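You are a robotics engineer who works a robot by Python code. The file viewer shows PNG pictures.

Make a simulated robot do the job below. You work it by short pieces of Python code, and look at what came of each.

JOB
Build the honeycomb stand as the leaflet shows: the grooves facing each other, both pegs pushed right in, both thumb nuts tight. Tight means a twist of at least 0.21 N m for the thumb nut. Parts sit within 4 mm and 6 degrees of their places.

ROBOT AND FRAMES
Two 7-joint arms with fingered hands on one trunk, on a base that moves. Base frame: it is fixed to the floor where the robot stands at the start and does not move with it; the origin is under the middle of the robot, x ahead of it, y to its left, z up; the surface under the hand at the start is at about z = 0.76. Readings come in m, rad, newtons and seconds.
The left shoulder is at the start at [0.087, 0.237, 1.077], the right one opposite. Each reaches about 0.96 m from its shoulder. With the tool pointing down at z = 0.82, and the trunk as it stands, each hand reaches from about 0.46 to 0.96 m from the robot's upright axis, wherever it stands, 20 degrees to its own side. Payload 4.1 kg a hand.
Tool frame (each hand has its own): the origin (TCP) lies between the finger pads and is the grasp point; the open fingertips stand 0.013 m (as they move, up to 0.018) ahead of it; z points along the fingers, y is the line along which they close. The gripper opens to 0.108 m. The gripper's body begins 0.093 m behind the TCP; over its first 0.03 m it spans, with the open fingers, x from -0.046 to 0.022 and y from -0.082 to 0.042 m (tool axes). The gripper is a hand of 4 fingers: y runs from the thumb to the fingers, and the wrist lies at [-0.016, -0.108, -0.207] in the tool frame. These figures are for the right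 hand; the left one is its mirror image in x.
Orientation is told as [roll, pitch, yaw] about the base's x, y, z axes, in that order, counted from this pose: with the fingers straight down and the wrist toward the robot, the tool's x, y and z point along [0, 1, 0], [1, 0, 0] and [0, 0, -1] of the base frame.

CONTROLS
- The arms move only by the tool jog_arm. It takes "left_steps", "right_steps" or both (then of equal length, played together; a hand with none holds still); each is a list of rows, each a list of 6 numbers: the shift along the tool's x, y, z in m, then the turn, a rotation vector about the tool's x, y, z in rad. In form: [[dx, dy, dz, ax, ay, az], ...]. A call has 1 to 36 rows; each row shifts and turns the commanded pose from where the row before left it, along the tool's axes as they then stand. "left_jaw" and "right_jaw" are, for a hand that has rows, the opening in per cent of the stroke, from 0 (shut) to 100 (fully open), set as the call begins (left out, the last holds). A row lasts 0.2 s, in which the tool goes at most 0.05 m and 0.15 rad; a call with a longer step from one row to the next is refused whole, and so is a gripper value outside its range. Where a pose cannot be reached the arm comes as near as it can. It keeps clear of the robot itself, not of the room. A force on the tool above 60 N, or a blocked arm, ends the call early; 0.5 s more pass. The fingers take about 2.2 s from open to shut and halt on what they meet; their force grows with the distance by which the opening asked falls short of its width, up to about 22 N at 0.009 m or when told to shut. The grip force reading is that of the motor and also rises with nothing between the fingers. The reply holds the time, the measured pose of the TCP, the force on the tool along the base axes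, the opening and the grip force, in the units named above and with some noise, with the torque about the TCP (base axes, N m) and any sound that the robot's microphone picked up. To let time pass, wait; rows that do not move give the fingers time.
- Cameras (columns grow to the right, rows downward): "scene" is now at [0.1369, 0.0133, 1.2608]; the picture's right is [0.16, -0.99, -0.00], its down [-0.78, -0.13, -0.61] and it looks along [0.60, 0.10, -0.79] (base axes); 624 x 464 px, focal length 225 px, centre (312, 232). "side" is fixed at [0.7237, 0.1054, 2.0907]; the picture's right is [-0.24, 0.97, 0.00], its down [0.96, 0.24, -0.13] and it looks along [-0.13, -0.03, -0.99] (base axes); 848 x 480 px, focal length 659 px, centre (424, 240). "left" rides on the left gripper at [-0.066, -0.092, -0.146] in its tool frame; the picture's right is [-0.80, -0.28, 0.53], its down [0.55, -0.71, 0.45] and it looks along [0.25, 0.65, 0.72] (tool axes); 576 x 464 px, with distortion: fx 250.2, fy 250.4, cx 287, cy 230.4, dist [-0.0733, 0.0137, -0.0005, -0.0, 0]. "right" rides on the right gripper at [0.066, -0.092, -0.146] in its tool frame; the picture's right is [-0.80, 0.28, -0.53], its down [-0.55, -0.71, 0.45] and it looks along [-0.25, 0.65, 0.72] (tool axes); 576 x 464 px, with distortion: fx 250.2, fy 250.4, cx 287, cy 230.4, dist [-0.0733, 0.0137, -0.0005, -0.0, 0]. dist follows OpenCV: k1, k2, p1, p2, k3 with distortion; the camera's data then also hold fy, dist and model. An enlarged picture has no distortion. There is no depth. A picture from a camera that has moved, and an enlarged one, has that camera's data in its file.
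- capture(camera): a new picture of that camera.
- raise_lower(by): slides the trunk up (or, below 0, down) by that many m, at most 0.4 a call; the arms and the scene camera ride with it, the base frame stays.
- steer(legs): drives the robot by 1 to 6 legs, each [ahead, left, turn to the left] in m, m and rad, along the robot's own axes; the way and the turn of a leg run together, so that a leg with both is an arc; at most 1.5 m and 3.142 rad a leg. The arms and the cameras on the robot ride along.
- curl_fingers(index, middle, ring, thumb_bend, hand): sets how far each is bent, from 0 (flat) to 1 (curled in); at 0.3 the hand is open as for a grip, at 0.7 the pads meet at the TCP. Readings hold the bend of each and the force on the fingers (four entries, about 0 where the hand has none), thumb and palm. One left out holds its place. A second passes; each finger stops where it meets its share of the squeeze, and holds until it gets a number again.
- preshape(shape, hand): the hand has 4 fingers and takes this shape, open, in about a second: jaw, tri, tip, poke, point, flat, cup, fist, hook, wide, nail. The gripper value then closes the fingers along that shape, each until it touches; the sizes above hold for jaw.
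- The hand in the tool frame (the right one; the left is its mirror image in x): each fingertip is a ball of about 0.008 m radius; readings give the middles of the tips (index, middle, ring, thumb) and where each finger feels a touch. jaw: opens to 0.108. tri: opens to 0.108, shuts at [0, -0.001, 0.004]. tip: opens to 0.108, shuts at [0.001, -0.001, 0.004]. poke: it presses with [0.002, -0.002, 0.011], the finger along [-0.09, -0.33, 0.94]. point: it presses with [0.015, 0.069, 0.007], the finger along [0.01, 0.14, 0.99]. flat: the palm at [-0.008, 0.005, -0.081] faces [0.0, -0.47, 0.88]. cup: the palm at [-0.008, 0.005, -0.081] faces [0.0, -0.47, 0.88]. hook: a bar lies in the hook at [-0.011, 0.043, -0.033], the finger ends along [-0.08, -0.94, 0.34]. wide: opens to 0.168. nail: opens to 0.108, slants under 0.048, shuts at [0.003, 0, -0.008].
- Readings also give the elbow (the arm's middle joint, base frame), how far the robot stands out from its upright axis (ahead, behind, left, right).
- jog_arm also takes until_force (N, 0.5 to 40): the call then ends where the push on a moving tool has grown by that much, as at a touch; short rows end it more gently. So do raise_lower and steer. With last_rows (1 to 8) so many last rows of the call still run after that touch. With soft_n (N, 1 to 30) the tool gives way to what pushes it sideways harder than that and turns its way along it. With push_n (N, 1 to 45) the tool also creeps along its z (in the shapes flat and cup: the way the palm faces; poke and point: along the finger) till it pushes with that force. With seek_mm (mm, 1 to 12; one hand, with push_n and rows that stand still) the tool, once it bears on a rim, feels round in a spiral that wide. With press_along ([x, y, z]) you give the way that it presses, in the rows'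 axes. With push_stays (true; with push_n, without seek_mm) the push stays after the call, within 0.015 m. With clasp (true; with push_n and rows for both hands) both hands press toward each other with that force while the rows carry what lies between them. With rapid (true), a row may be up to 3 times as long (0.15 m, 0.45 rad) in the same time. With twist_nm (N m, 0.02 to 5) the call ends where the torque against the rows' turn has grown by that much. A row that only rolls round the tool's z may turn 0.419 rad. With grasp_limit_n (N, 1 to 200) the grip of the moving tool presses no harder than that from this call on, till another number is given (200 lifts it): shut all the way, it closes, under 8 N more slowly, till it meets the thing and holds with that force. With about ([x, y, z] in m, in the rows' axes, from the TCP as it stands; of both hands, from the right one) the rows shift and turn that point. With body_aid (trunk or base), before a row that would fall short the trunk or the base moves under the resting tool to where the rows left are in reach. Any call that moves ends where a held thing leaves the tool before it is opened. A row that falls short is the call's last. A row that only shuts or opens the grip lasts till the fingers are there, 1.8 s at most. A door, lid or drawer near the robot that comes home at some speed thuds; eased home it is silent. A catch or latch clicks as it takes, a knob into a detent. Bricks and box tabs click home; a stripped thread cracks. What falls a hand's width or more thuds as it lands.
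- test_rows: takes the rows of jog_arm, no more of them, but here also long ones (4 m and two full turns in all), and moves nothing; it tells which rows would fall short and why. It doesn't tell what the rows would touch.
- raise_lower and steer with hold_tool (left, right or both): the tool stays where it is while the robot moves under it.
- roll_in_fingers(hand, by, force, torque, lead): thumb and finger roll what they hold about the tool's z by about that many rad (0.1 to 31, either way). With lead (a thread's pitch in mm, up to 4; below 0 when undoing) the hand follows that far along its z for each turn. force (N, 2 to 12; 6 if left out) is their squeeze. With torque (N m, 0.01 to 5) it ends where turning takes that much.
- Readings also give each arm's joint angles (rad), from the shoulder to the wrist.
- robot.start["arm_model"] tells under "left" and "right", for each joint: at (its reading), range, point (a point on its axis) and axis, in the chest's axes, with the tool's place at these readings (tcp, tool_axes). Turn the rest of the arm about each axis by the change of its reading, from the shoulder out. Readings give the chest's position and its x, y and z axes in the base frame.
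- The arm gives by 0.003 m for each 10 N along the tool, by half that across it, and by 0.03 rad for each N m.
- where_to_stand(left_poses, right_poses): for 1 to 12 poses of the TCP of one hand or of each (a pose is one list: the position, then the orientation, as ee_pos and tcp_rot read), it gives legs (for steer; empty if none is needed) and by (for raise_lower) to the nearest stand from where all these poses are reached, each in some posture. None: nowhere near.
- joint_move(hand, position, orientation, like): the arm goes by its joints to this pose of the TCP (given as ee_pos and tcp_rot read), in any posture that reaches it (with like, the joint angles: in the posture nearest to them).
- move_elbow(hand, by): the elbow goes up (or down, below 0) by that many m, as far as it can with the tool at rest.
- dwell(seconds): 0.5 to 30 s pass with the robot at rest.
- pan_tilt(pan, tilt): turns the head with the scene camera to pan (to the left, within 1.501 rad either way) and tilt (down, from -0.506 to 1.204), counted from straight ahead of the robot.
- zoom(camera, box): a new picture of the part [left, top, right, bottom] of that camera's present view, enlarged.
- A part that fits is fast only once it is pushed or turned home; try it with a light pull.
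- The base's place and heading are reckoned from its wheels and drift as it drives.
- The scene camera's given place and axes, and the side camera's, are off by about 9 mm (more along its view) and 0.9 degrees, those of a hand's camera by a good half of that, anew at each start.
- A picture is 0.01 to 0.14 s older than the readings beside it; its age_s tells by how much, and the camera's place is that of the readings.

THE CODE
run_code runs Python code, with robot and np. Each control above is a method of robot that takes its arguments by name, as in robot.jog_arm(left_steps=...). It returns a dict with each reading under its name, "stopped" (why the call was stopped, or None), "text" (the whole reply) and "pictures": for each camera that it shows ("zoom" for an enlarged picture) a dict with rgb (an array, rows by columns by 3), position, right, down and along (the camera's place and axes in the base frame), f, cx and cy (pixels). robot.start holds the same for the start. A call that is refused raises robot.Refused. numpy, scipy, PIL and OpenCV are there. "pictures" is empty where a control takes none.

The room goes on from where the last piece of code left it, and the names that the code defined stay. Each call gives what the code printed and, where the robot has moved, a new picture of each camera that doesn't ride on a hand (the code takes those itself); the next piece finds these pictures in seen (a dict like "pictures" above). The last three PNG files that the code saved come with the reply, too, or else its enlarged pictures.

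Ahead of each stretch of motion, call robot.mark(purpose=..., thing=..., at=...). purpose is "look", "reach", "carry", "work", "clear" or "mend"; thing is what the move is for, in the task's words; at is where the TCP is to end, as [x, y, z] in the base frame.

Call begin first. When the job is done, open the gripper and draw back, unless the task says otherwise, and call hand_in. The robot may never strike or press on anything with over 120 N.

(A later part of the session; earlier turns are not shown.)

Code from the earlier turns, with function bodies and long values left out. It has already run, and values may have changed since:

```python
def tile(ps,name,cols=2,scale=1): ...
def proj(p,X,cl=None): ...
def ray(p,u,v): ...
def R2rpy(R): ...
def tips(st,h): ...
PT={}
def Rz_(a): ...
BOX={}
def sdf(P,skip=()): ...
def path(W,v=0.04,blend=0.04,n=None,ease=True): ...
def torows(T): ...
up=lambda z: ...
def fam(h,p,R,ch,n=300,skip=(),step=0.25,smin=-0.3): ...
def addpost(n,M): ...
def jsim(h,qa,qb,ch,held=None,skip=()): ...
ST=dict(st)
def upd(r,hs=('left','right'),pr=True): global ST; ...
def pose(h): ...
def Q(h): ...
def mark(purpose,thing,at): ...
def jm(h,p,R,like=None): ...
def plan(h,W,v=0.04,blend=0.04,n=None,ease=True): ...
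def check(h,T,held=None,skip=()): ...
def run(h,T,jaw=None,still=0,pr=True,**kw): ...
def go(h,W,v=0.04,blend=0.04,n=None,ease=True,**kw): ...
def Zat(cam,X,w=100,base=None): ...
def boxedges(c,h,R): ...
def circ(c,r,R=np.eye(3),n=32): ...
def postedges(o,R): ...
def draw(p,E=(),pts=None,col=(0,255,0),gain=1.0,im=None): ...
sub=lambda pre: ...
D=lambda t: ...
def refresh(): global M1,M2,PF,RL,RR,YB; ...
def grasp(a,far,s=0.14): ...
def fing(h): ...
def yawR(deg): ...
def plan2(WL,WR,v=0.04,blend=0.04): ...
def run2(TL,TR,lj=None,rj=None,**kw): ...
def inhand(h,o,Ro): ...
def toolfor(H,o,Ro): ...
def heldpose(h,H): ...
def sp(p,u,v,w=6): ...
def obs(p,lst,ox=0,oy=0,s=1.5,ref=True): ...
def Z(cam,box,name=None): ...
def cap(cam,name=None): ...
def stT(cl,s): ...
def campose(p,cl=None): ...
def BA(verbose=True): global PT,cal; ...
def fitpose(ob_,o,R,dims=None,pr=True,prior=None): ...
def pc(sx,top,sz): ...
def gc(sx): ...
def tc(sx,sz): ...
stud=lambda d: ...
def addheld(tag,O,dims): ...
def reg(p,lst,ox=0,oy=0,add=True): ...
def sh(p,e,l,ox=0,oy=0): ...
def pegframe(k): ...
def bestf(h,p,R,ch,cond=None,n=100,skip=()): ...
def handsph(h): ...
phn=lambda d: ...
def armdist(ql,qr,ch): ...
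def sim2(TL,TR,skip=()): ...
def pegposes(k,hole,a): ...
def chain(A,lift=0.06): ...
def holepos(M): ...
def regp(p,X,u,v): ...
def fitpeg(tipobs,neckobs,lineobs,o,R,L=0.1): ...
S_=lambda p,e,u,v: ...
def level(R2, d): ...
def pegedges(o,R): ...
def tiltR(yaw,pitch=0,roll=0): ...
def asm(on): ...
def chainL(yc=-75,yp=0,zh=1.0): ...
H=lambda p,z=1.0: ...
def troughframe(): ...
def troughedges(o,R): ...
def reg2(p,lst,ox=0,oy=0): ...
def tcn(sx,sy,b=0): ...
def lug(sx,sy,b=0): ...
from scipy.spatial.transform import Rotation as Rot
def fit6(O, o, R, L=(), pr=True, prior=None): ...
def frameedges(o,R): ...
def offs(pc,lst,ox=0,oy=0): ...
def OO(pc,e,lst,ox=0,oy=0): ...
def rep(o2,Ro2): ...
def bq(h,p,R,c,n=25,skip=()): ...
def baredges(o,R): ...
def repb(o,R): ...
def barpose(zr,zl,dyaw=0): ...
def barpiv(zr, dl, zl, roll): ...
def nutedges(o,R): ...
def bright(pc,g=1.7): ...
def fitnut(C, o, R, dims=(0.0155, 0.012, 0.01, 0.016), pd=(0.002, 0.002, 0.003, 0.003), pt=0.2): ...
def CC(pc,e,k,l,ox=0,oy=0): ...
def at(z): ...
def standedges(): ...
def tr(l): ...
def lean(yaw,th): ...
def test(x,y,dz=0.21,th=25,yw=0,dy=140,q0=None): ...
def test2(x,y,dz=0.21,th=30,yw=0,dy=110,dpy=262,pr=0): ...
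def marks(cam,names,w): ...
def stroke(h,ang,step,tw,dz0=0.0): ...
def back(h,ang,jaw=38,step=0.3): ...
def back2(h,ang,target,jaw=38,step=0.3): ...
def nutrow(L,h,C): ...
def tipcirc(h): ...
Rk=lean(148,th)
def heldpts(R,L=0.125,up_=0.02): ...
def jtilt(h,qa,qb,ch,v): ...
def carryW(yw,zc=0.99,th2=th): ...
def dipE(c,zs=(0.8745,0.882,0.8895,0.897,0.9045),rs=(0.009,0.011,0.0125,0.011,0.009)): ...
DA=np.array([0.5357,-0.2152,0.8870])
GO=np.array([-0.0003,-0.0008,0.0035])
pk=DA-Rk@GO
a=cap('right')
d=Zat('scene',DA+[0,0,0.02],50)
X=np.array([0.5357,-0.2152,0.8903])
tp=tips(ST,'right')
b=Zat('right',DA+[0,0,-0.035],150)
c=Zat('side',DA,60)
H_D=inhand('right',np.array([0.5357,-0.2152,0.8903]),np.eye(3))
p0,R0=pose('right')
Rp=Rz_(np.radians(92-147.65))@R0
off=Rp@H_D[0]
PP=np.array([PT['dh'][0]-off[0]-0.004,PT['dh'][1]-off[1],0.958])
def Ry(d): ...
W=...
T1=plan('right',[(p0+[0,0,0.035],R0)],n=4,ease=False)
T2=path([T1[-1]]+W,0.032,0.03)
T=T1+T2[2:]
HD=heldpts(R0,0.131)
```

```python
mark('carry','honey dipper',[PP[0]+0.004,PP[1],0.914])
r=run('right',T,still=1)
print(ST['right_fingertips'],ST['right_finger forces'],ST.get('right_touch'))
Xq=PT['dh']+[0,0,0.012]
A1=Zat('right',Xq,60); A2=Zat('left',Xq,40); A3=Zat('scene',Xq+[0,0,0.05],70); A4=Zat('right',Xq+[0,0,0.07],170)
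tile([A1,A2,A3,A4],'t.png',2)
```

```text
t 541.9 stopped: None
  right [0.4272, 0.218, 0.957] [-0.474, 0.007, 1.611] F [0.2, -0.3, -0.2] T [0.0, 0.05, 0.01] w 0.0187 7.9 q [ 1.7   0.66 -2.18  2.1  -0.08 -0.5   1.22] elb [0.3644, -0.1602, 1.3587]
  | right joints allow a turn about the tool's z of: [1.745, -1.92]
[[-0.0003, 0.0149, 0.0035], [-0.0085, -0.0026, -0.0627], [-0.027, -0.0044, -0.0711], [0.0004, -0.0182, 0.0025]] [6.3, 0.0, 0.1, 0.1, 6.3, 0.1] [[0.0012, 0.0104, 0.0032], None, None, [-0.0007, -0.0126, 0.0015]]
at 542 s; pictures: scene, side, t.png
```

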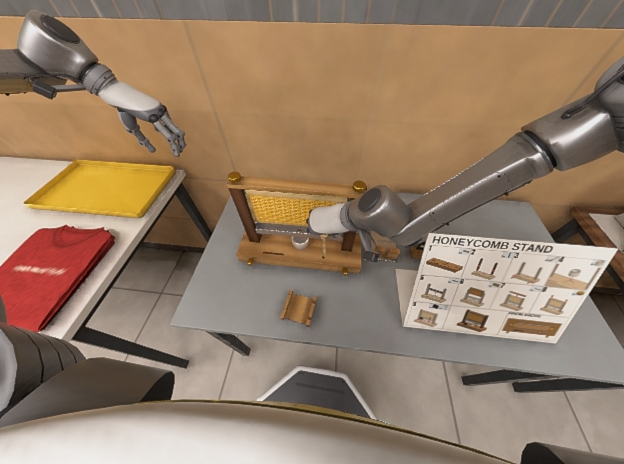

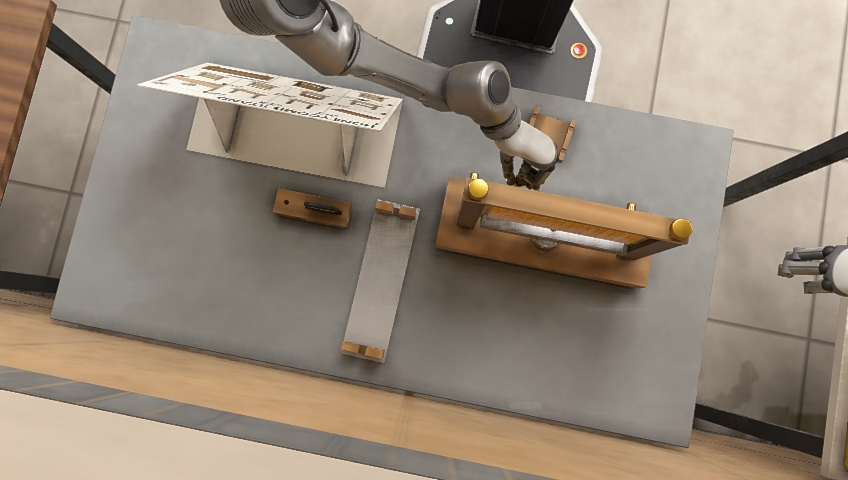

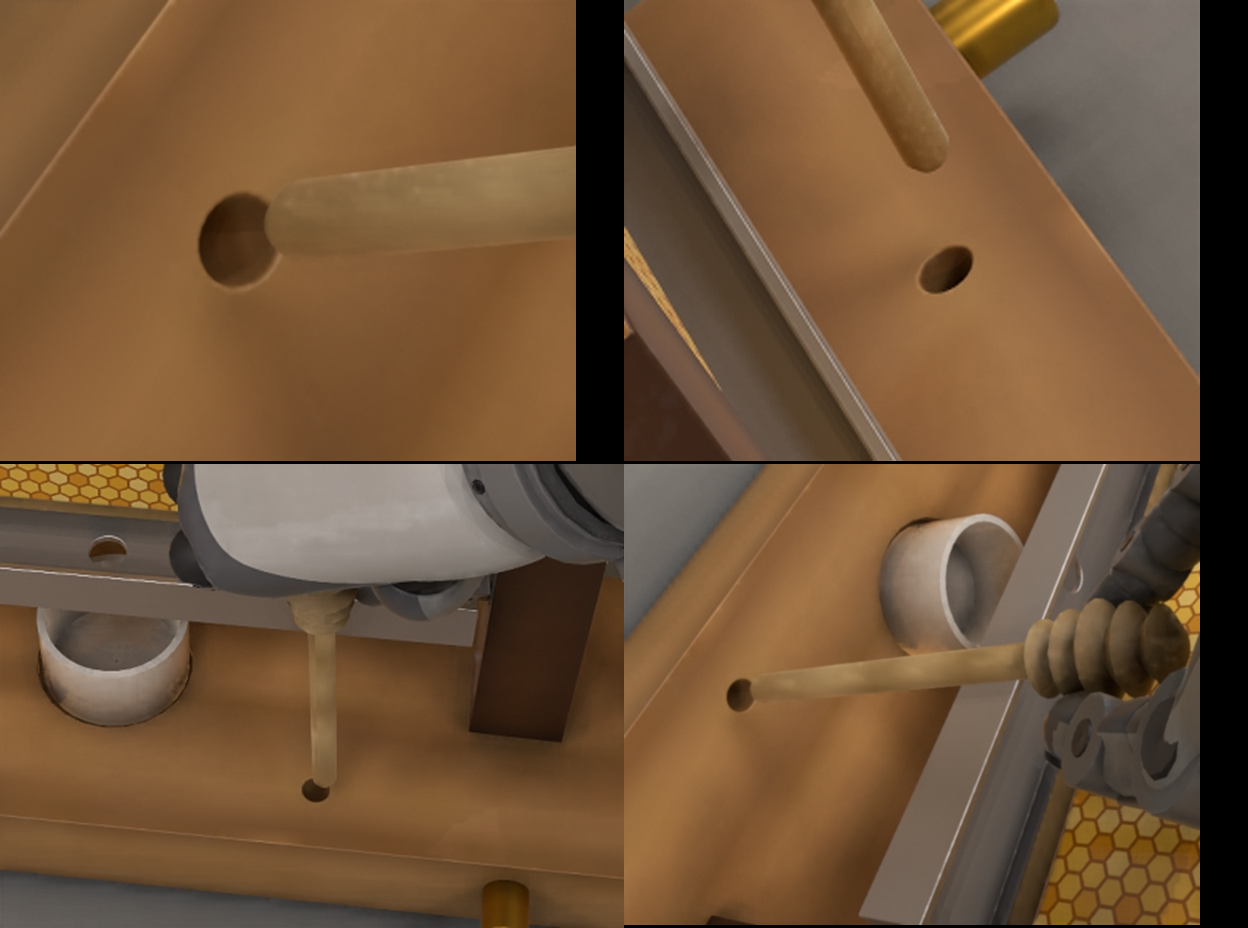

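```python
def reg(pc,X,u,v): return np.array(proj(pc,np.array(X))).ravel()[:2]-[u,v]
e1=reg(A1,PT['dh'],239,241); e2=reg(A2,PT['dh'],322,270); e3=reg(A3,PT['dh'],315,326); print(e1,e2,e3)
tipc=tr([(A1,303+e1[0],217+e1[1]),(A2,302+e2[0],149+e2[1]),(A3,324+e3[0],311+e3[1])]); print('tip',tipc,(tipc[0]-PT['dh']).round(4))
hp=heldpose('right',H_D)[0]; print('head pred',hp,proj(A4,hp))
B2=Zat('left',hp+[0,0,-0.02],60); B1=Zat('right',hp,70)
tile([B1,B2],'t.png',2); print(proj(B1,hp),proj(B2,hp))
```

```text
[-6.8399 -7.9554] [-5.8414  7.8527] [-0.9492 -0.3164]
tip (array([0.4269, 0.2138, 0.837 ]), [0.4, 0.2, 0.5]) [-0.0082 -0.0033  0.0244]
head pred [0.429  0.2174 0.9564] [474.0467 204.221 ]
[295.3483 231.4381] [253.6368 176.8639]
at 542 s; pictures: t.png
```

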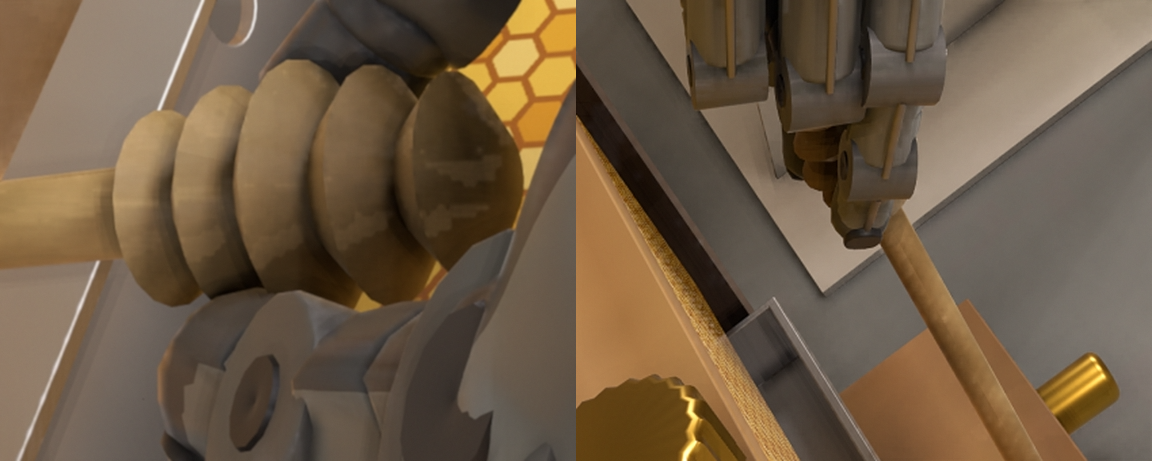

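```python
from scipy.optimize import least_squares
EA={'right':e1/A1['f'],'left':e2/A2['f'],'scene':e3/A3['f']}
def rr(pc,u,v,e):
    o,d=ray(pc,u+e[0]*pc['f'],v+e[1]*pc['f']); return o,d/np.linalg.norm(d)
def fitaxis(lines,tip,head,EA,x0):
    def f(x):
        t=x[:3]; a_=np.array([x[3],x[4],1.]); a_/=np.linalg.norm(a_); out=[]
        for pc,u,v in lines:
            o,d=rr(pc,u,v,EA[pc['cam']]); n=np.cross(d,a_); out.append((t-o)@n/np.linalg.norm(n))
        for pc,u,v in tip:
            o,d=rr(pc,u,v,EA[pc['cam']]); w=t-o; out+=list(w-d*(w@d))
        for pc,u,v in head:
            o,d=rr(pc,u,v,EA[pc['cam']]); w=t+a_*x[5]-o; out+=list(w-d*(w@d))
        return np.array(out)*1000
    s=least_squares(f,x0); print('res',s.fun.round(1)); return s.x
x=fitaxis([(B1,0,224),(B1,110,212),(B2,322,222),(B2,442,458),(A3,322,171),(A1,570,192),(A2,218,0)],[(A1,303,217),(A2,302,149),(A3,324,311)],[(B1,296,190)],EA,np.r_[tipc[0],0,0,0.12])
a_=np.array([x[3],x[4],1.]); a_/=np.linalg.norm(a_); hd=x[:3]+a_*x[5]
print(x.round(4),np.degrees(x[3:5]).round(2),'head',hd.round(4),'in hand',inhand('right',hd,np.eye(3))[0].round(4))
print('after grip', proj(b,np.array([0.5357,-0.2152,0.8903])), b['f'])
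```

```text
res [-0.2 -0.3 -0.6  0.6  0.5 -0.1  0.3  0.5 -0.2  0.2  0.5  0.  -0.  -0.3  0.2 -0.2 -0.1  0.1 -0. ]
[ 0.4272  0.2138  0.8368 -0.0461  0.0295  0.1232] [-2.64  1.69] head [0.4215 0.2174 0.9598] in hand [ 0.0038 -0.0004 -0.0051]
after grip [440.9004 221.4888] 934.2
at 542 s; pictures: none, as the robot has not moved
```

```python
for nm,(u,v) in dict(ringPIP=(113,100),ringup=(112,10),midDIP=(205,150)).items():
    o,d=rr(B2,u,v,EA['left'])
    print(nm,[(o+d*(y-o[1])/d[1]).round(4).tolist() for y in (0.225,0.245,0.26)])
Rc=Rot.from_rotvec(np.cross(a_,[0,0,1.])).as_matrix()
p,R=pose('right'); Rn=Rc@R; tin=R.T@(x[:3]-p)
pn=PT['dh']+[0,0,0.008]-Rn@tin; print(pn, np.degrees(R2rpy(Rn)))
pf=pn+[0,0,-0.008-0.0225]; print('final',pf)
for nm,X,r_ in (('ringPIP',[-0.029,0.03,-0.03],0.013),('ringDIP',[-0.028,0.005,-0.045],0.011),('idxtip',[0,0.015,0.0035],0.008),('thumbtip',[0,-0.018,0.003],0.009),('palm',[-0.051,0,-0.09],0)):
    print(nm,(p+R@X).round(4),'->',(pf+Rn@X).round(4),'front',round((pf+Rn@X)[0]+r_,4))
```

```text
ringPIP [[0.4479, 0.225, 0.9988], [0.4471, 0.245, 1.0096], [0.4465, 0.26, 1.0177]]
ringup [[0.4373, 0.225, 1.0161], [0.4369, 0.245, 1.0262], [0.4366, 0.26, 1.0339]]
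midDIP [[0.4366, 0.225, 0.9742], [0.4362, 0.245, 0.986], [0.4359, 0.26, 0.9949]]
[0.4406 0.2178 0.9408] [-24.5879  -1.3895  92.2813]
final [0.4406 0.2178 0.9103]
ringPIP [0.4381 0.2487 0.9967] -> [0.4533 0.2474 0.9504] front 0.4663
ringDIP [0.4314 0.2235 1.0098] -> [0.4472 0.2218 0.963 ] front 0.4582
idxtip [0.4282 0.233  0.9538] -> [0.4414 0.2329 0.9075] front 0.4494
thumbtip [0.4293 0.2001 0.9545] -> [0.4426 0.1999 0.9071] front 0.4516
palm [0.4315 0.2189 1.0604] -> [0.4496 0.2157 1.0133] front 0.4496
at 542 s; pictures: none, as the robot has not moved
```

```python
mark('carry','honey dipper',pf)
T=plan('right',[(pn+[0,0,0.002],Rn)],n=4)
T+= [(pn+[0,0,0.002-0.005*k],Rn) for k in range(1,5)]
r=run('right',T,until_force=3)
print(ST['right_fingertips'],ST['right_finger forces'],ST.get('right_touch'))
Xq=PT['dh']+[0,0,0.012]
A1=Zat('right',Xq,60); A2=Zat('left',Xq,40); A3=Zat('scene',Xq+[0,0,0.05],70); A4=Zat('right',Xq+[0,0,0.05],170)
tile([A1,A2,A3,A4],'t.png',2)
```

```text
t 544.2 stopped: None
  right [0.4421, 0.2186, 0.923] [-0.436, -0.023, 1.609] F [-0.7, -0.8, 0.3] T [-0.01, 0.0, 0.0] w 0.0187 7.4 q [ 1.59  0.66 -2.13  1.99 -0.11 -0.42  1.2 ] elb [0.3707, -0.1712, 1.3217]
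  | right joints allow a turn about the tool's z of: [2.443, -2.269]
[[0.0017, 0.0162, 0.004], [-0.0085, -0.0026, -0.0627], [-0.027, -0.0044, -0.0711], [-0.0009, -0.0174, 0.0024]] [6.3, 0.0, 0.0, 0.0, 6.5, 0.1] [[0.0021, 0.0101, 0.0022], None, None, [-0.0003, -0.0118, 0.0003]]
at 544 s; pictures: scene, side, t.png
```

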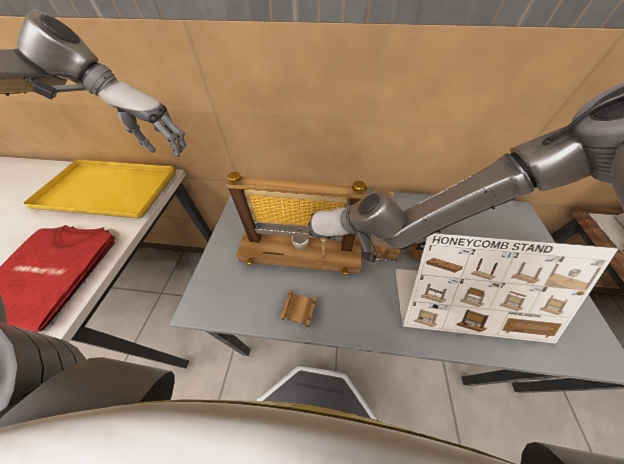

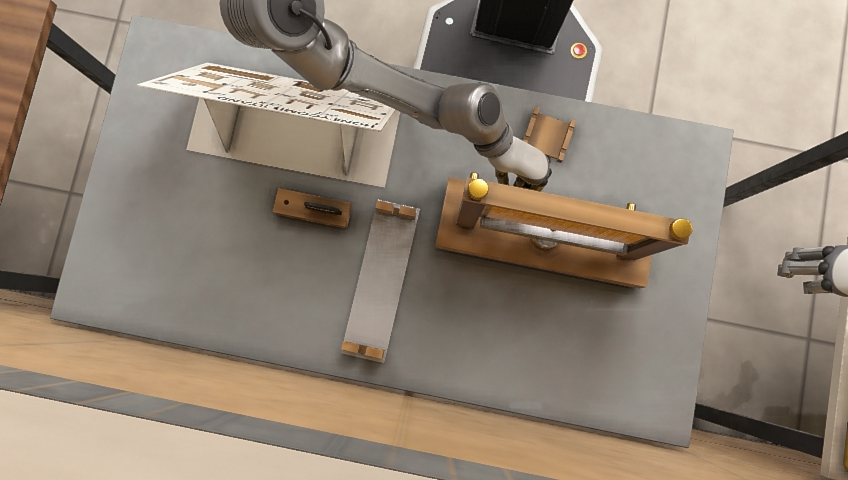

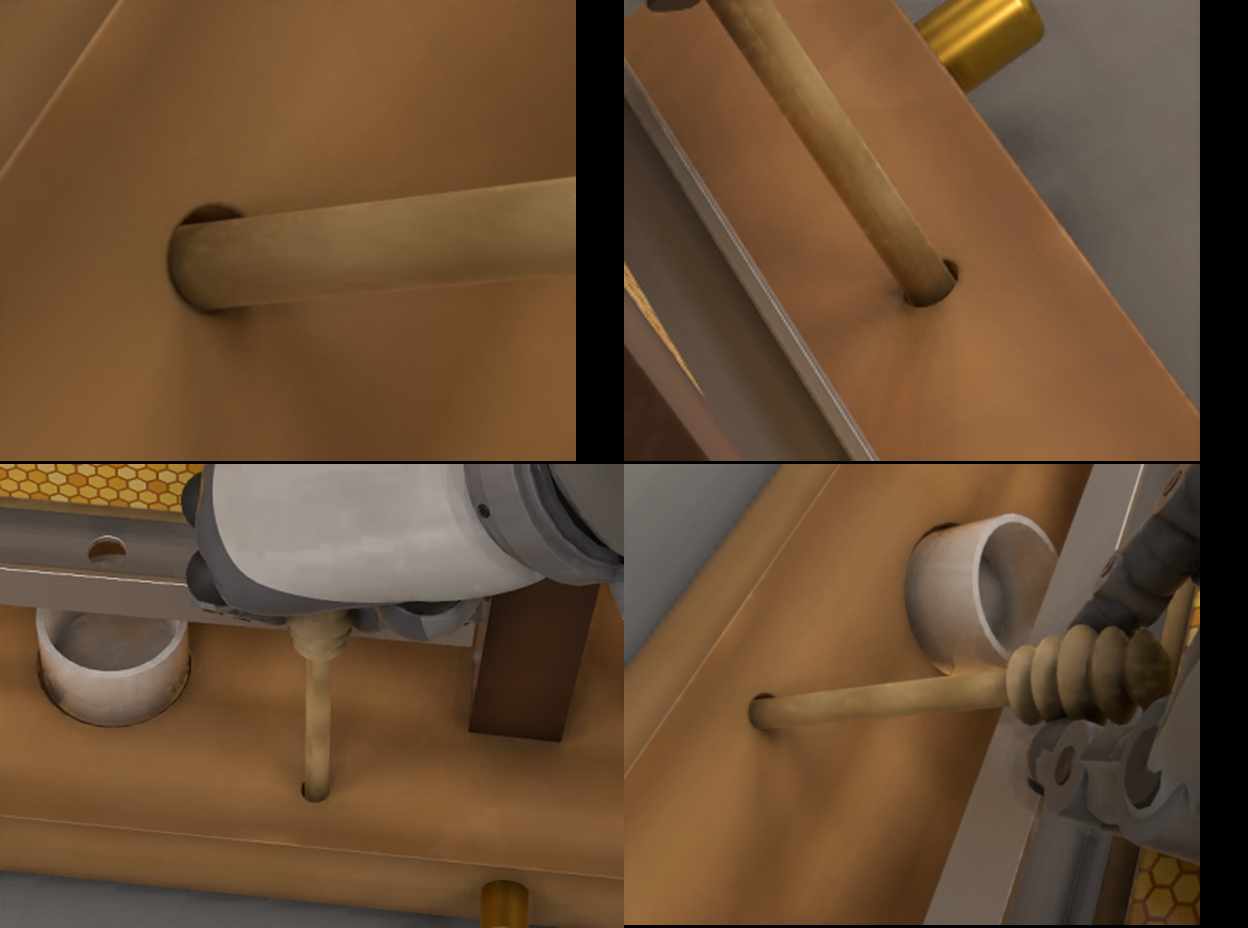

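```python
e1=reg(A1,PT['dh'],213,258); e2=reg(A2,PT['dh'],307,282); e3=reg(A3,PT['dh'],315,326); print(e1,e2,e3)
EA={'right':e1/A1['f'],'left':e2/A2['f'],'scene':e3/A3['f']}
def fitline(lines,EA,z0=0.8126):
    def f(x):
        t=np.array([x[0],x[1],z0]); a_=np.array([x[2],x[3],1.]); a_/=np.linalg.norm(a_); out=[]
        for pc,u,v in lines:
            o,d=rr(pc,u,v,EA[pc['cam']]); n=np.cross(d,a_); out.append((t-o)@n/np.linalg.norm(n))
        return np.array(out)*1000
    s=least_squares(f,[*PT['dh'][:2],0,0]); print('res',s.fun.round(1)); print('at top',((s.x[:2]-PT['dh'][:2])*1000).round(1),'tilt',np.degrees(s.x[2:]).round(2)); return s.x
xl=fitline([(A1,240,263),(A1,570,226),(A4,376,236),(A4,470,212),(A2,298,276),(A2,112,0),(A2,190,117),(A3,317,320),(A3,318,200)],EA)
```

```text
[ 11.667  -16.1445] [ 7.1673 -4.1737] [-1.384  -0.2133]
res [ 0.1  0.3 -2.3  1.   0.1 -0.4 -0.1 -0.   0.7]
at top [ 0.7 -0.6] tilt [1.57 1.26]
at 544 s; pictures: none, as the robot has not moved
```

```python
xl=fitline([(A1,240,263),(A1,570,226),(A4,376,227),(A4,461,210),(A2,298,276),(A2,112,0),(A2,190,117),(A3,317,320),(A3,318,200)],EA)
hoff=xl[:2]-PT['dh'][:2]+xl[2:]*0.11; print(hoff)
p,R=pose('right')
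sh=np.r_[-hoff*0.8,0]
T=[(p,R)]+[(p+sh*min(1,k/3)+[0,0,-0.003*k],R) for k in range(1,9)]
r=run('right',T,until_force=2.0)
print(ST['right_fingertips'],ST['right_finger forces'],ST.get('right_touch'))
A1=Zat('right',Xq,60); A2=Zat('left',Xq+[0,0,0.03],70); A3=Zat('scene',Xq+[0,0,0.04],70); A4=Zat('right',Xq+[0,0,0.045],170)
tile([A1,A2,A3,A4],'t.png',2)
```

```text
res [ 0.2 -0.  -0.9  0.7 -0.  -0.1  0.1  0.   0.1]
at top [ 0.8 -0.7] tilt [1.24 1.73]
[0.0032 0.0026]
t 546.5 stopped: stopped in row 8 (right hand): the force on the tool changed by as much as was asked; the commanded pose now lies on the row's line, as far along as the tool got
  right [0.4392, 0.2159, 0.9026] [-0.436, -0.024, 1.607] F [4.6, 0.1, -0.6] T [-0.02, 0.03, -0.05] w 0.0143 8.7 q [ 1.54  0.64 -2.14  1.96 -0.15 -0.43  1.21] elb [0.3666, -0.1684, 1.2963]
  | right joints allow a turn about the tool's z of: [2.443, -2.269] | stopped in row 8 (right hand): the force on the tool changed by as much as was asked; the commanded pose now lies on the row's line, as far along as the tool got
[[0.0023, 0.0081, 0.003], [-0.0085, -0.0026, -0.0627], [-0.027, -0.0044, -0.0711], [0.0015, -0.0108, 0.002]] [3.7, 0.0, 0.1, 0.0, 3.3, 0.0] [[0.0039, 0.007, -0.0014], None, None, [0.0043, -0.009, -0.0022]]
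at 546 s; pictures: scene, side, t.png
```

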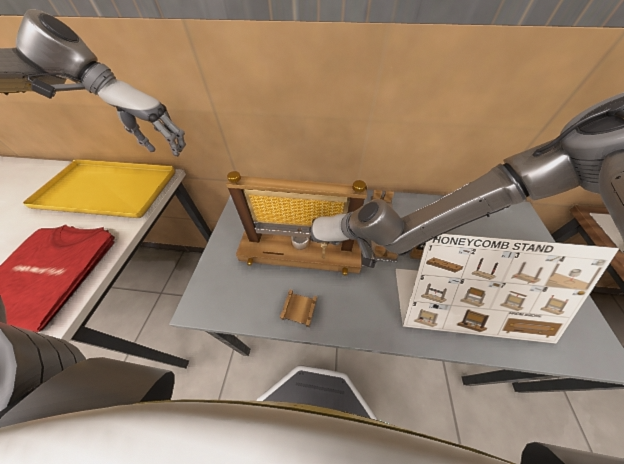

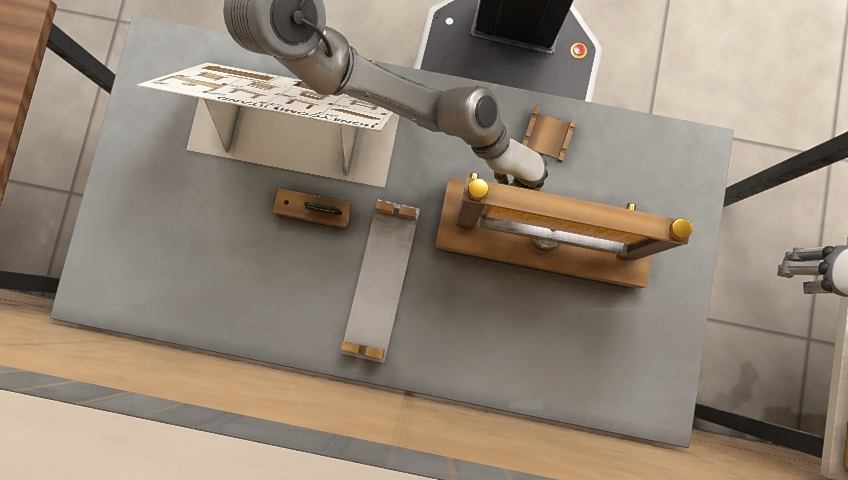

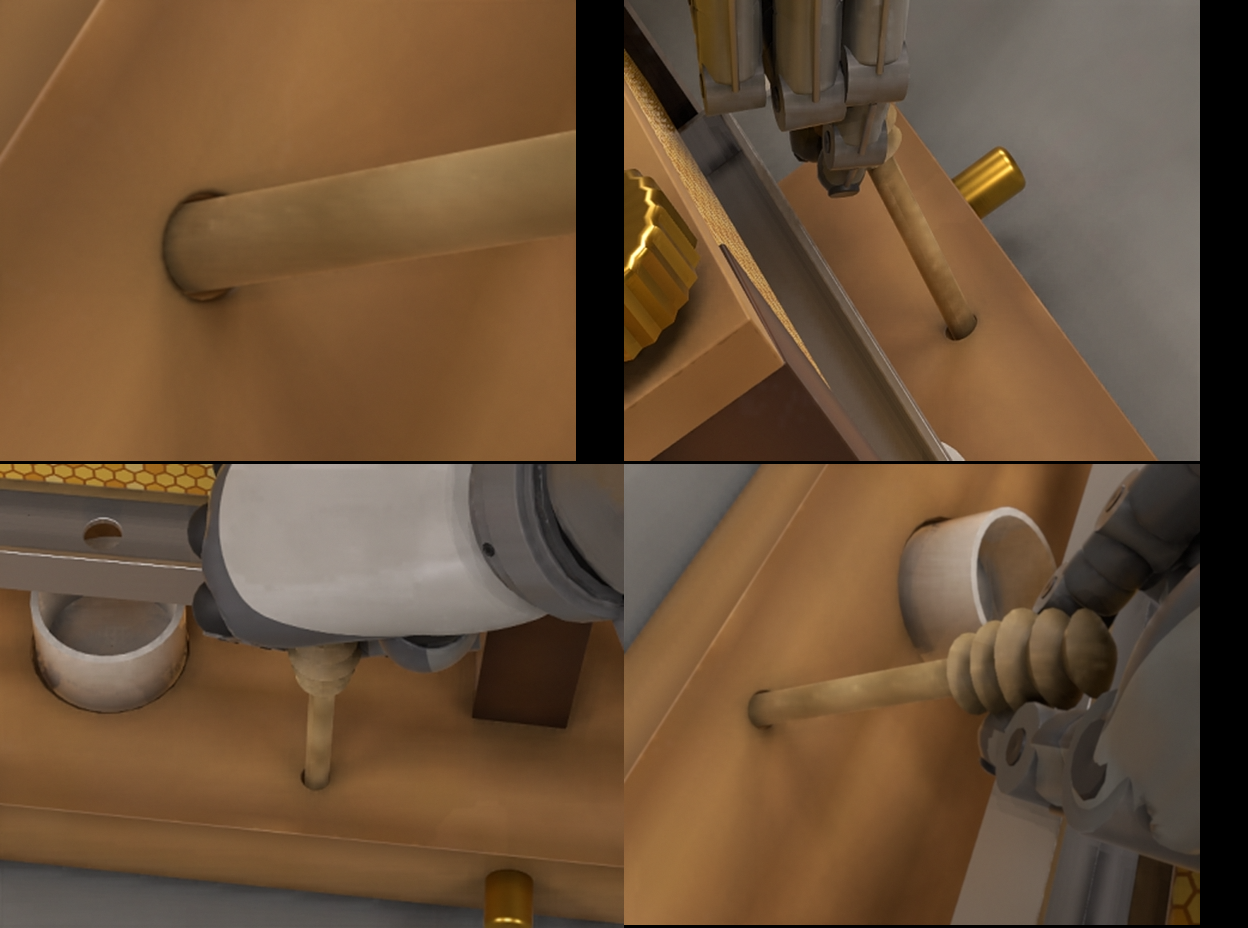

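```python
mark('clear','honey dipper',[0.41,0.215,0.96])
r=run('right',None,jaw=45,still=3,grasp_limit_n=200)
A1=Zat('right',Xq,60); A2=Zat('left',Xq+[0,0,0.03],70); A3=Zat('scene',Xq+[0,0,0.04],70); A4=Zat('right',Xq+[0,0,0.045],170)
tile([A1,A2,A3,A4],'t.png',2)
```

```text
t 548.8 stopped: None
  right [0.4394, 0.2158, 0.9027] [-0.436, -0.023, 1.609] F [-0.4, -0.6, 0.6] T [0.04, 0.0, 0.01] w 0.0494 0.0 q [ 1.54  0.64 -2.14  1.96 -0.15 -0.43  1.21] elb [0.3697, -0.1677, 1.2997]
  | right joints allow a turn about the tool's z of: [2.443, -2.269]
at 549 s; pictures: scene, side, t.png
```

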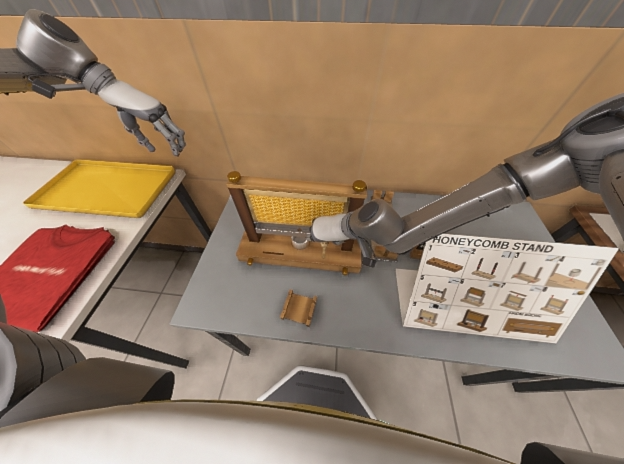

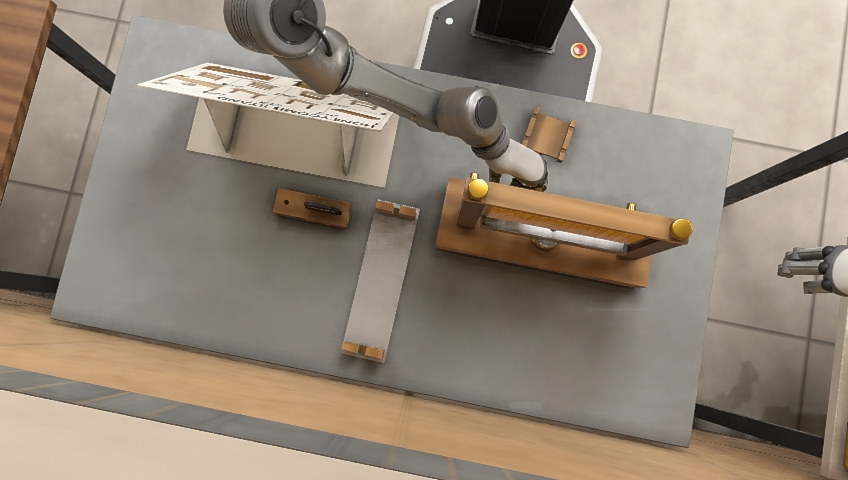

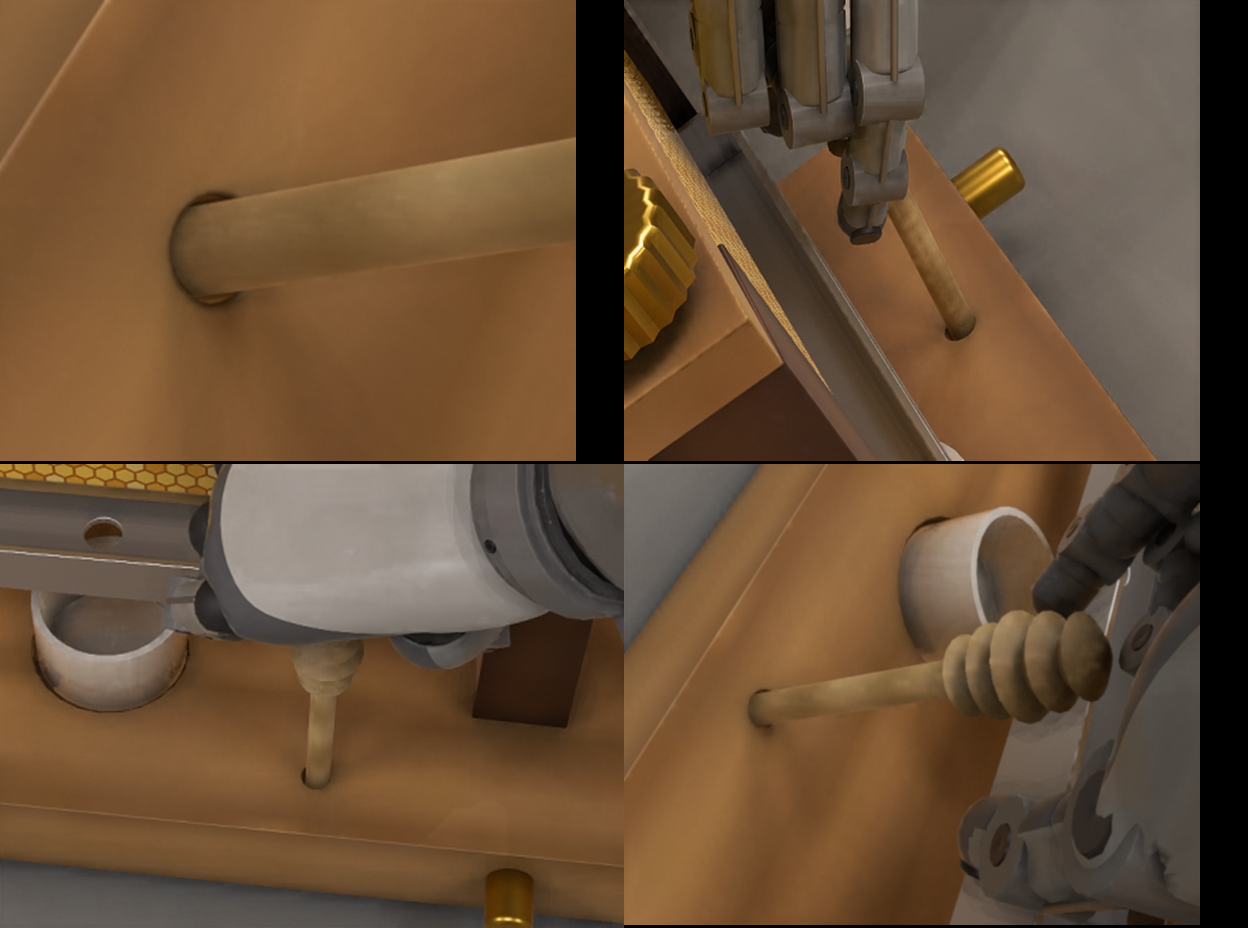

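```python
e1=reg(A1,PT['dh'],216,248); e2=reg(A2,PT['dh'],336,326); e3=reg(A3,PT['dh'],316,314); print(e1,e2,e3)
EA={'right':e1/A1['f'],'left':e2/A2['f'],'scene':e3/A3['f']}
xl=fitline([(A1,240,245),(A1,570,190),(A4,316,218),(A4,403,203),(A2,337,322),(A2,279,210),(A3,318,310),(A3,322,235)],EA)
a_=np.array([xl[2],xl[3],1.]); a_/=np.linalg.norm(a_); t0=np.array([xl[0],xl[1],0.8126])
o,d=rr(A4,403,203,EA['right']); s=np.linalg.lstsq(np.c_[d,-a_],t0-o,rcond=None)[0]; print('disc3',t0+a_*s[1],'depth of end',0.1232+0.0045-s[1])
a=Z('scene',[455,300,500,335]); b=Z('scene',[500,312,570,345]); c=Z('scene',[408,300,452,335])
tile([a,b,c],'t.png',2)
```

```text
[ 2.6206 -4.4912] [ 4.2236 -1.7858] [-2.3304 -1.9905]
res [-0.2  0.1 -0.4 -0.1  0.  -0.4  0.   0.4]
at top [-0.9 -0.7] tilt [-2.94 -0.29]
disc3 [0.4293 0.2159 0.9062] depth of end 0.033956315570625326
at 549 s; pictures: t.png
```

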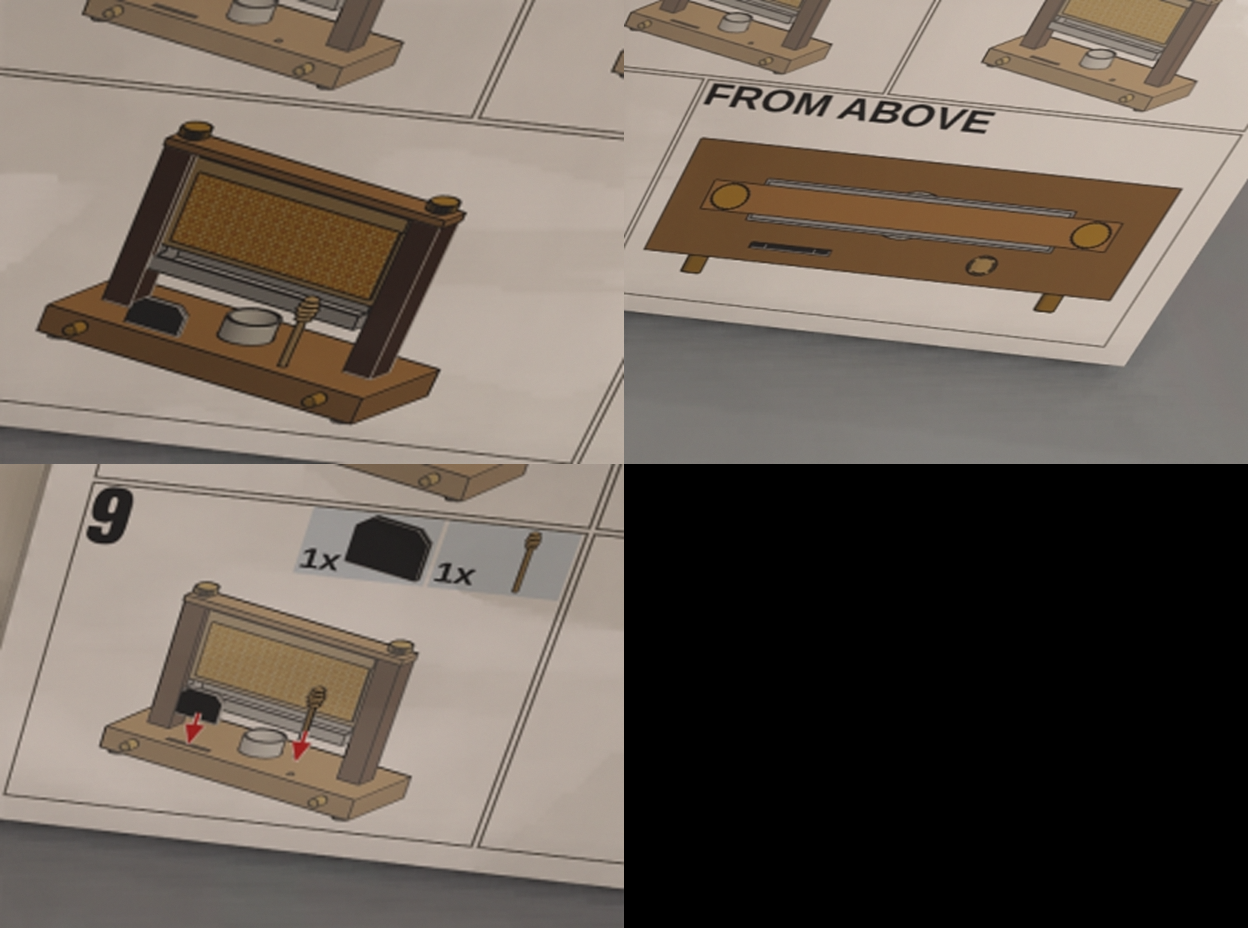

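```python
p,R=pose('right'); tm=R@np.array([0.0005,-0.0014,0.003])
pA=np.array([0.4105,0.2165,0.909])-tm; pB=np.array([0.4212,0.2170,0.909])-tm
mark('work','honey dipper',pB)
r=go('right',[(pA,R)],n=4)
p,R=pose('right')
rows=[[0.]*6]*3+torows(path([(p,R),(pB,R)],n=4,ease=False))+[[0.]*6]
r=upd(robot.jog_arm(right_steps=rows,right_jaw=13),('right',))
print(tips(ST,'right').round(4),ST['right_finger forces'])
A1=Zat('right',Xq,60); A2=Zat('left',Xq+[0,0,0.03],70); A3=Zat('scene',Xq+[0,0,0.04],70); A4=Zat('right',Xq+[0,0,0.045],170)
tile([A1,A2,A3,A4],'t.png',2)
```

```text
t 550.1 stopped: None
  right [0.4095, 0.2183, 0.911] [-0.434, -0.02, 1.609] F [-0.7, -0.8, -0.9] T [0.0, -0.05, 0.01] w 0.0494 0.0 q [ 1.56  0.64 -2.15  2.06 -0.14 -0.52  1.21] elb [0.3686, -0.1691, 1.306]
  | right joints allow a turn about the tool's z of: [2.443, -2.094]
t 553.0 stopped: None
  right [0.4202, 0.2173, 0.9123] [-0.434, -0.023, 1.608] F [-0.3, -0.3, -0.5] T [-0.04, 0.0, 0.02] w 0.0127 0.1 q [ 1.57  0.65 -2.14  2.04 -0.13 -0.49  1.2 ] elb [0.3671, -0.1675, 1.3093]
  | right joints allow a turn about the tool's z of: [1.92, -2.269]
[[0.4209 0.2313 0.9086]
 [0.4082 0.2112 0.9618]
 [0.42   0.2088 0.9777]
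 [0.4221 0.2027 0.9091]] [0.0, 0.0, 0.0, 0.0, 0.0, 0.0]
at 553 s; pictures: scene, side, t.png
```

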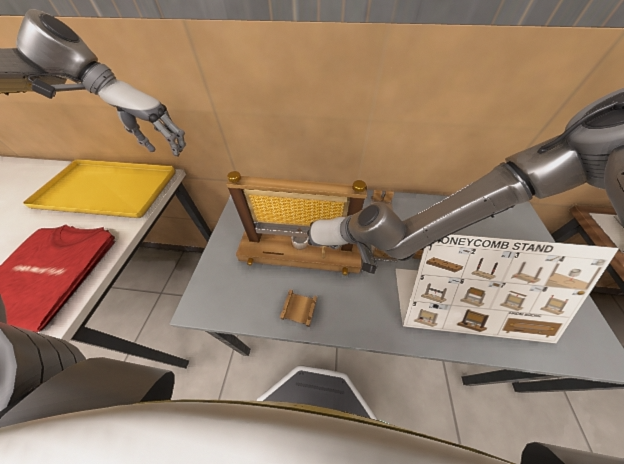

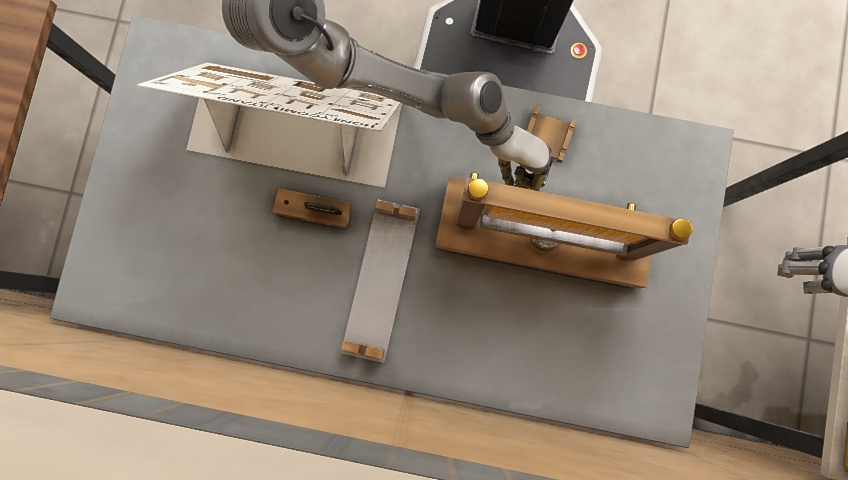

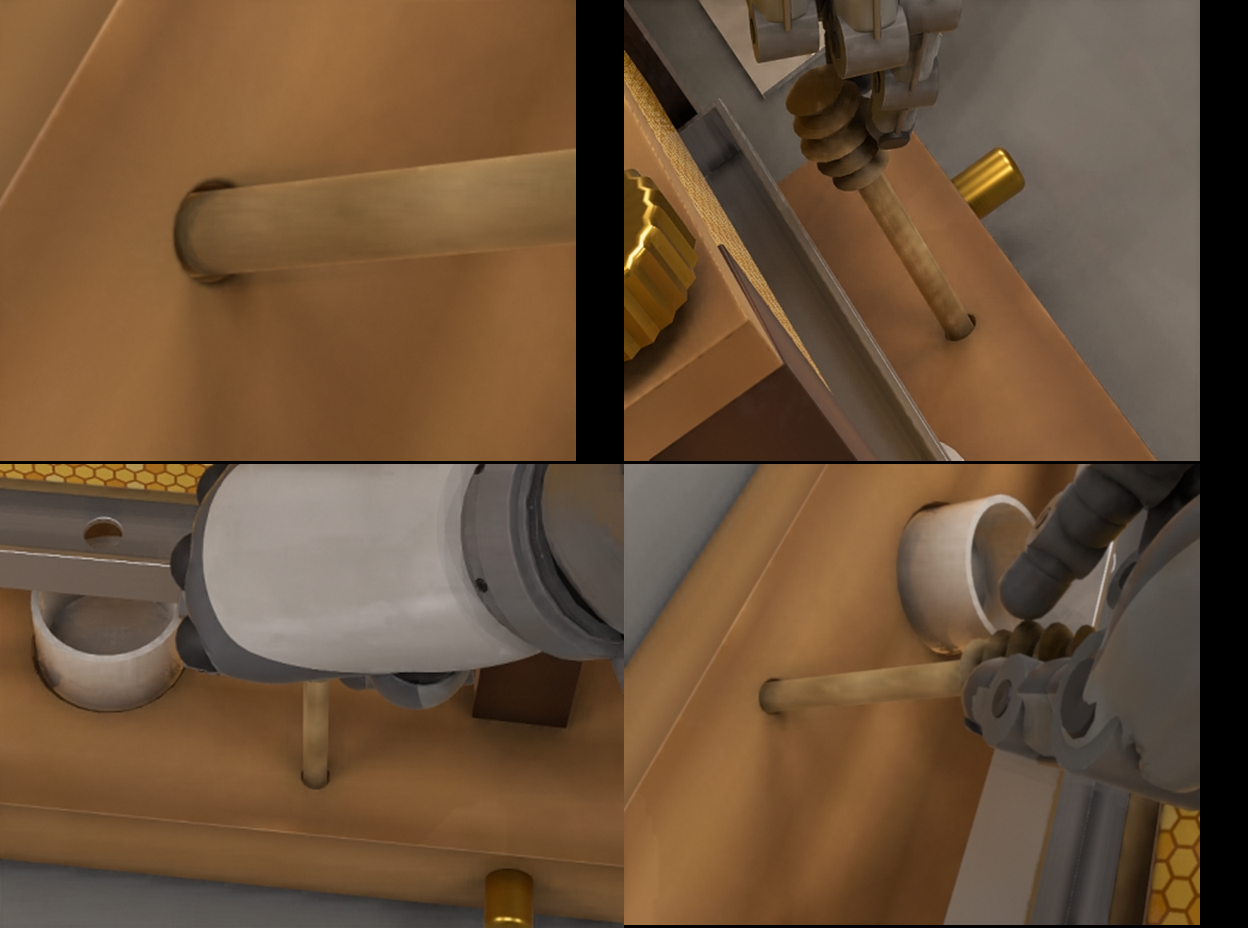

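```python
e1=reg(A1,PT['dh'],218,232); e2=reg(A2,PT['dh'],336,326); e3=reg(A3,PT['dh'],316,314); print(e1,e2,e3)
EA={'right':e1/A1['f'],'left':e2/A2['f'],'scene':e3/A3['f']}
xl=fitline([(A1,240,229),(A1,570,195),(A4,330,213),(A2,335,322),(A2,250,195),(A2,190,92),(A3,316,310),(A3,316,222)],EA)
BOX['dipper']=(np.array([0.4351,0.2171,0.87]),np.array([0.013,0.013,0.056]))+tuple(BOX['dipper'][2:])
BOX['tag']=(np.array([0.534,-0.163,0.776]),np.array([0.026,0.076,0.015]))+tuple(BOX['tag'][2:])
T1=Zat('side',[0.534,-0.1374,0.815],60); T2=Zat('scene',[0.534,-0.11,0.815],40)
tile([T1,T2],'t.png',2)
```

```text
[1.8298 2.9209] [ 4.3307 -1.5009] [-2.2313 -1.9875]
res [ 0.   0.1  0.3 -0.3  0.9 -0.4 -0.  -0.3]
at top [-0.1 -0. ] tilt [0.13 2.15]
at 553 s; pictures: t.png
```

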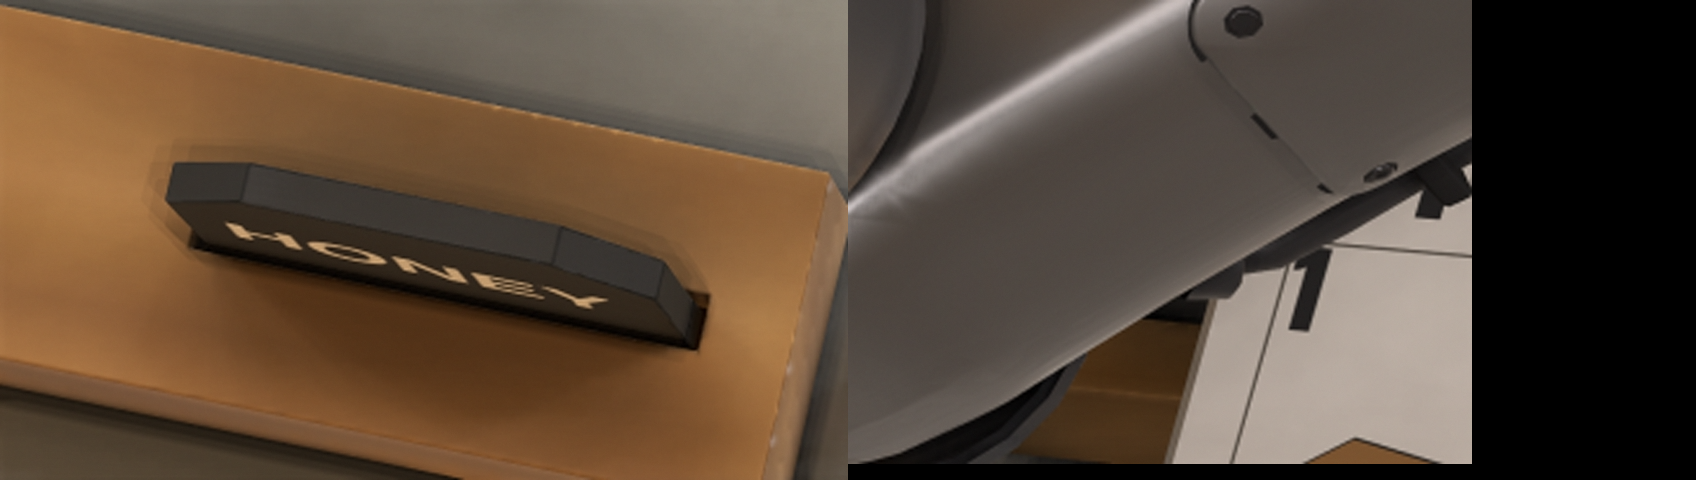

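```python
S1=Zat('scene',PT['dh']+[0,0,0.03],36); S2=Zat('left',PT['dh']+[0,0,0.055],56); S3=Zat('right',PT['dh']+[0,0,0.035],90)
def stemE(pc,e):
    E=[]
    for dx,dy in ((0,0),): E.append((PT['dh']+[dx,dy,0],PT['dh']+[dx,dy,0.11]))
    E+=circ(PT['dh'],0.0055)
    for z,r_ in zip((0.89,0.898,0.9062,0.9144,0.9224),(0.0095,0.011,0.0125,0.011,0.0095)): E+=circ(np.array([*PT['dh'][:2],z]),r_)
    q=dict(pc); q['cx']=pc['cx']-e[0]*pc['f']; q['cy']=pc['cy']-e[1]*pc['f']
    return draw(q,E,gain=1.3)
tile([stemE(S1,EA['scene']),stemE(S2,EA['left']),stemE(S3,EA['right'])],'t.png',2,1.4)
```

```text
at 553 s; pictures: t.png
```

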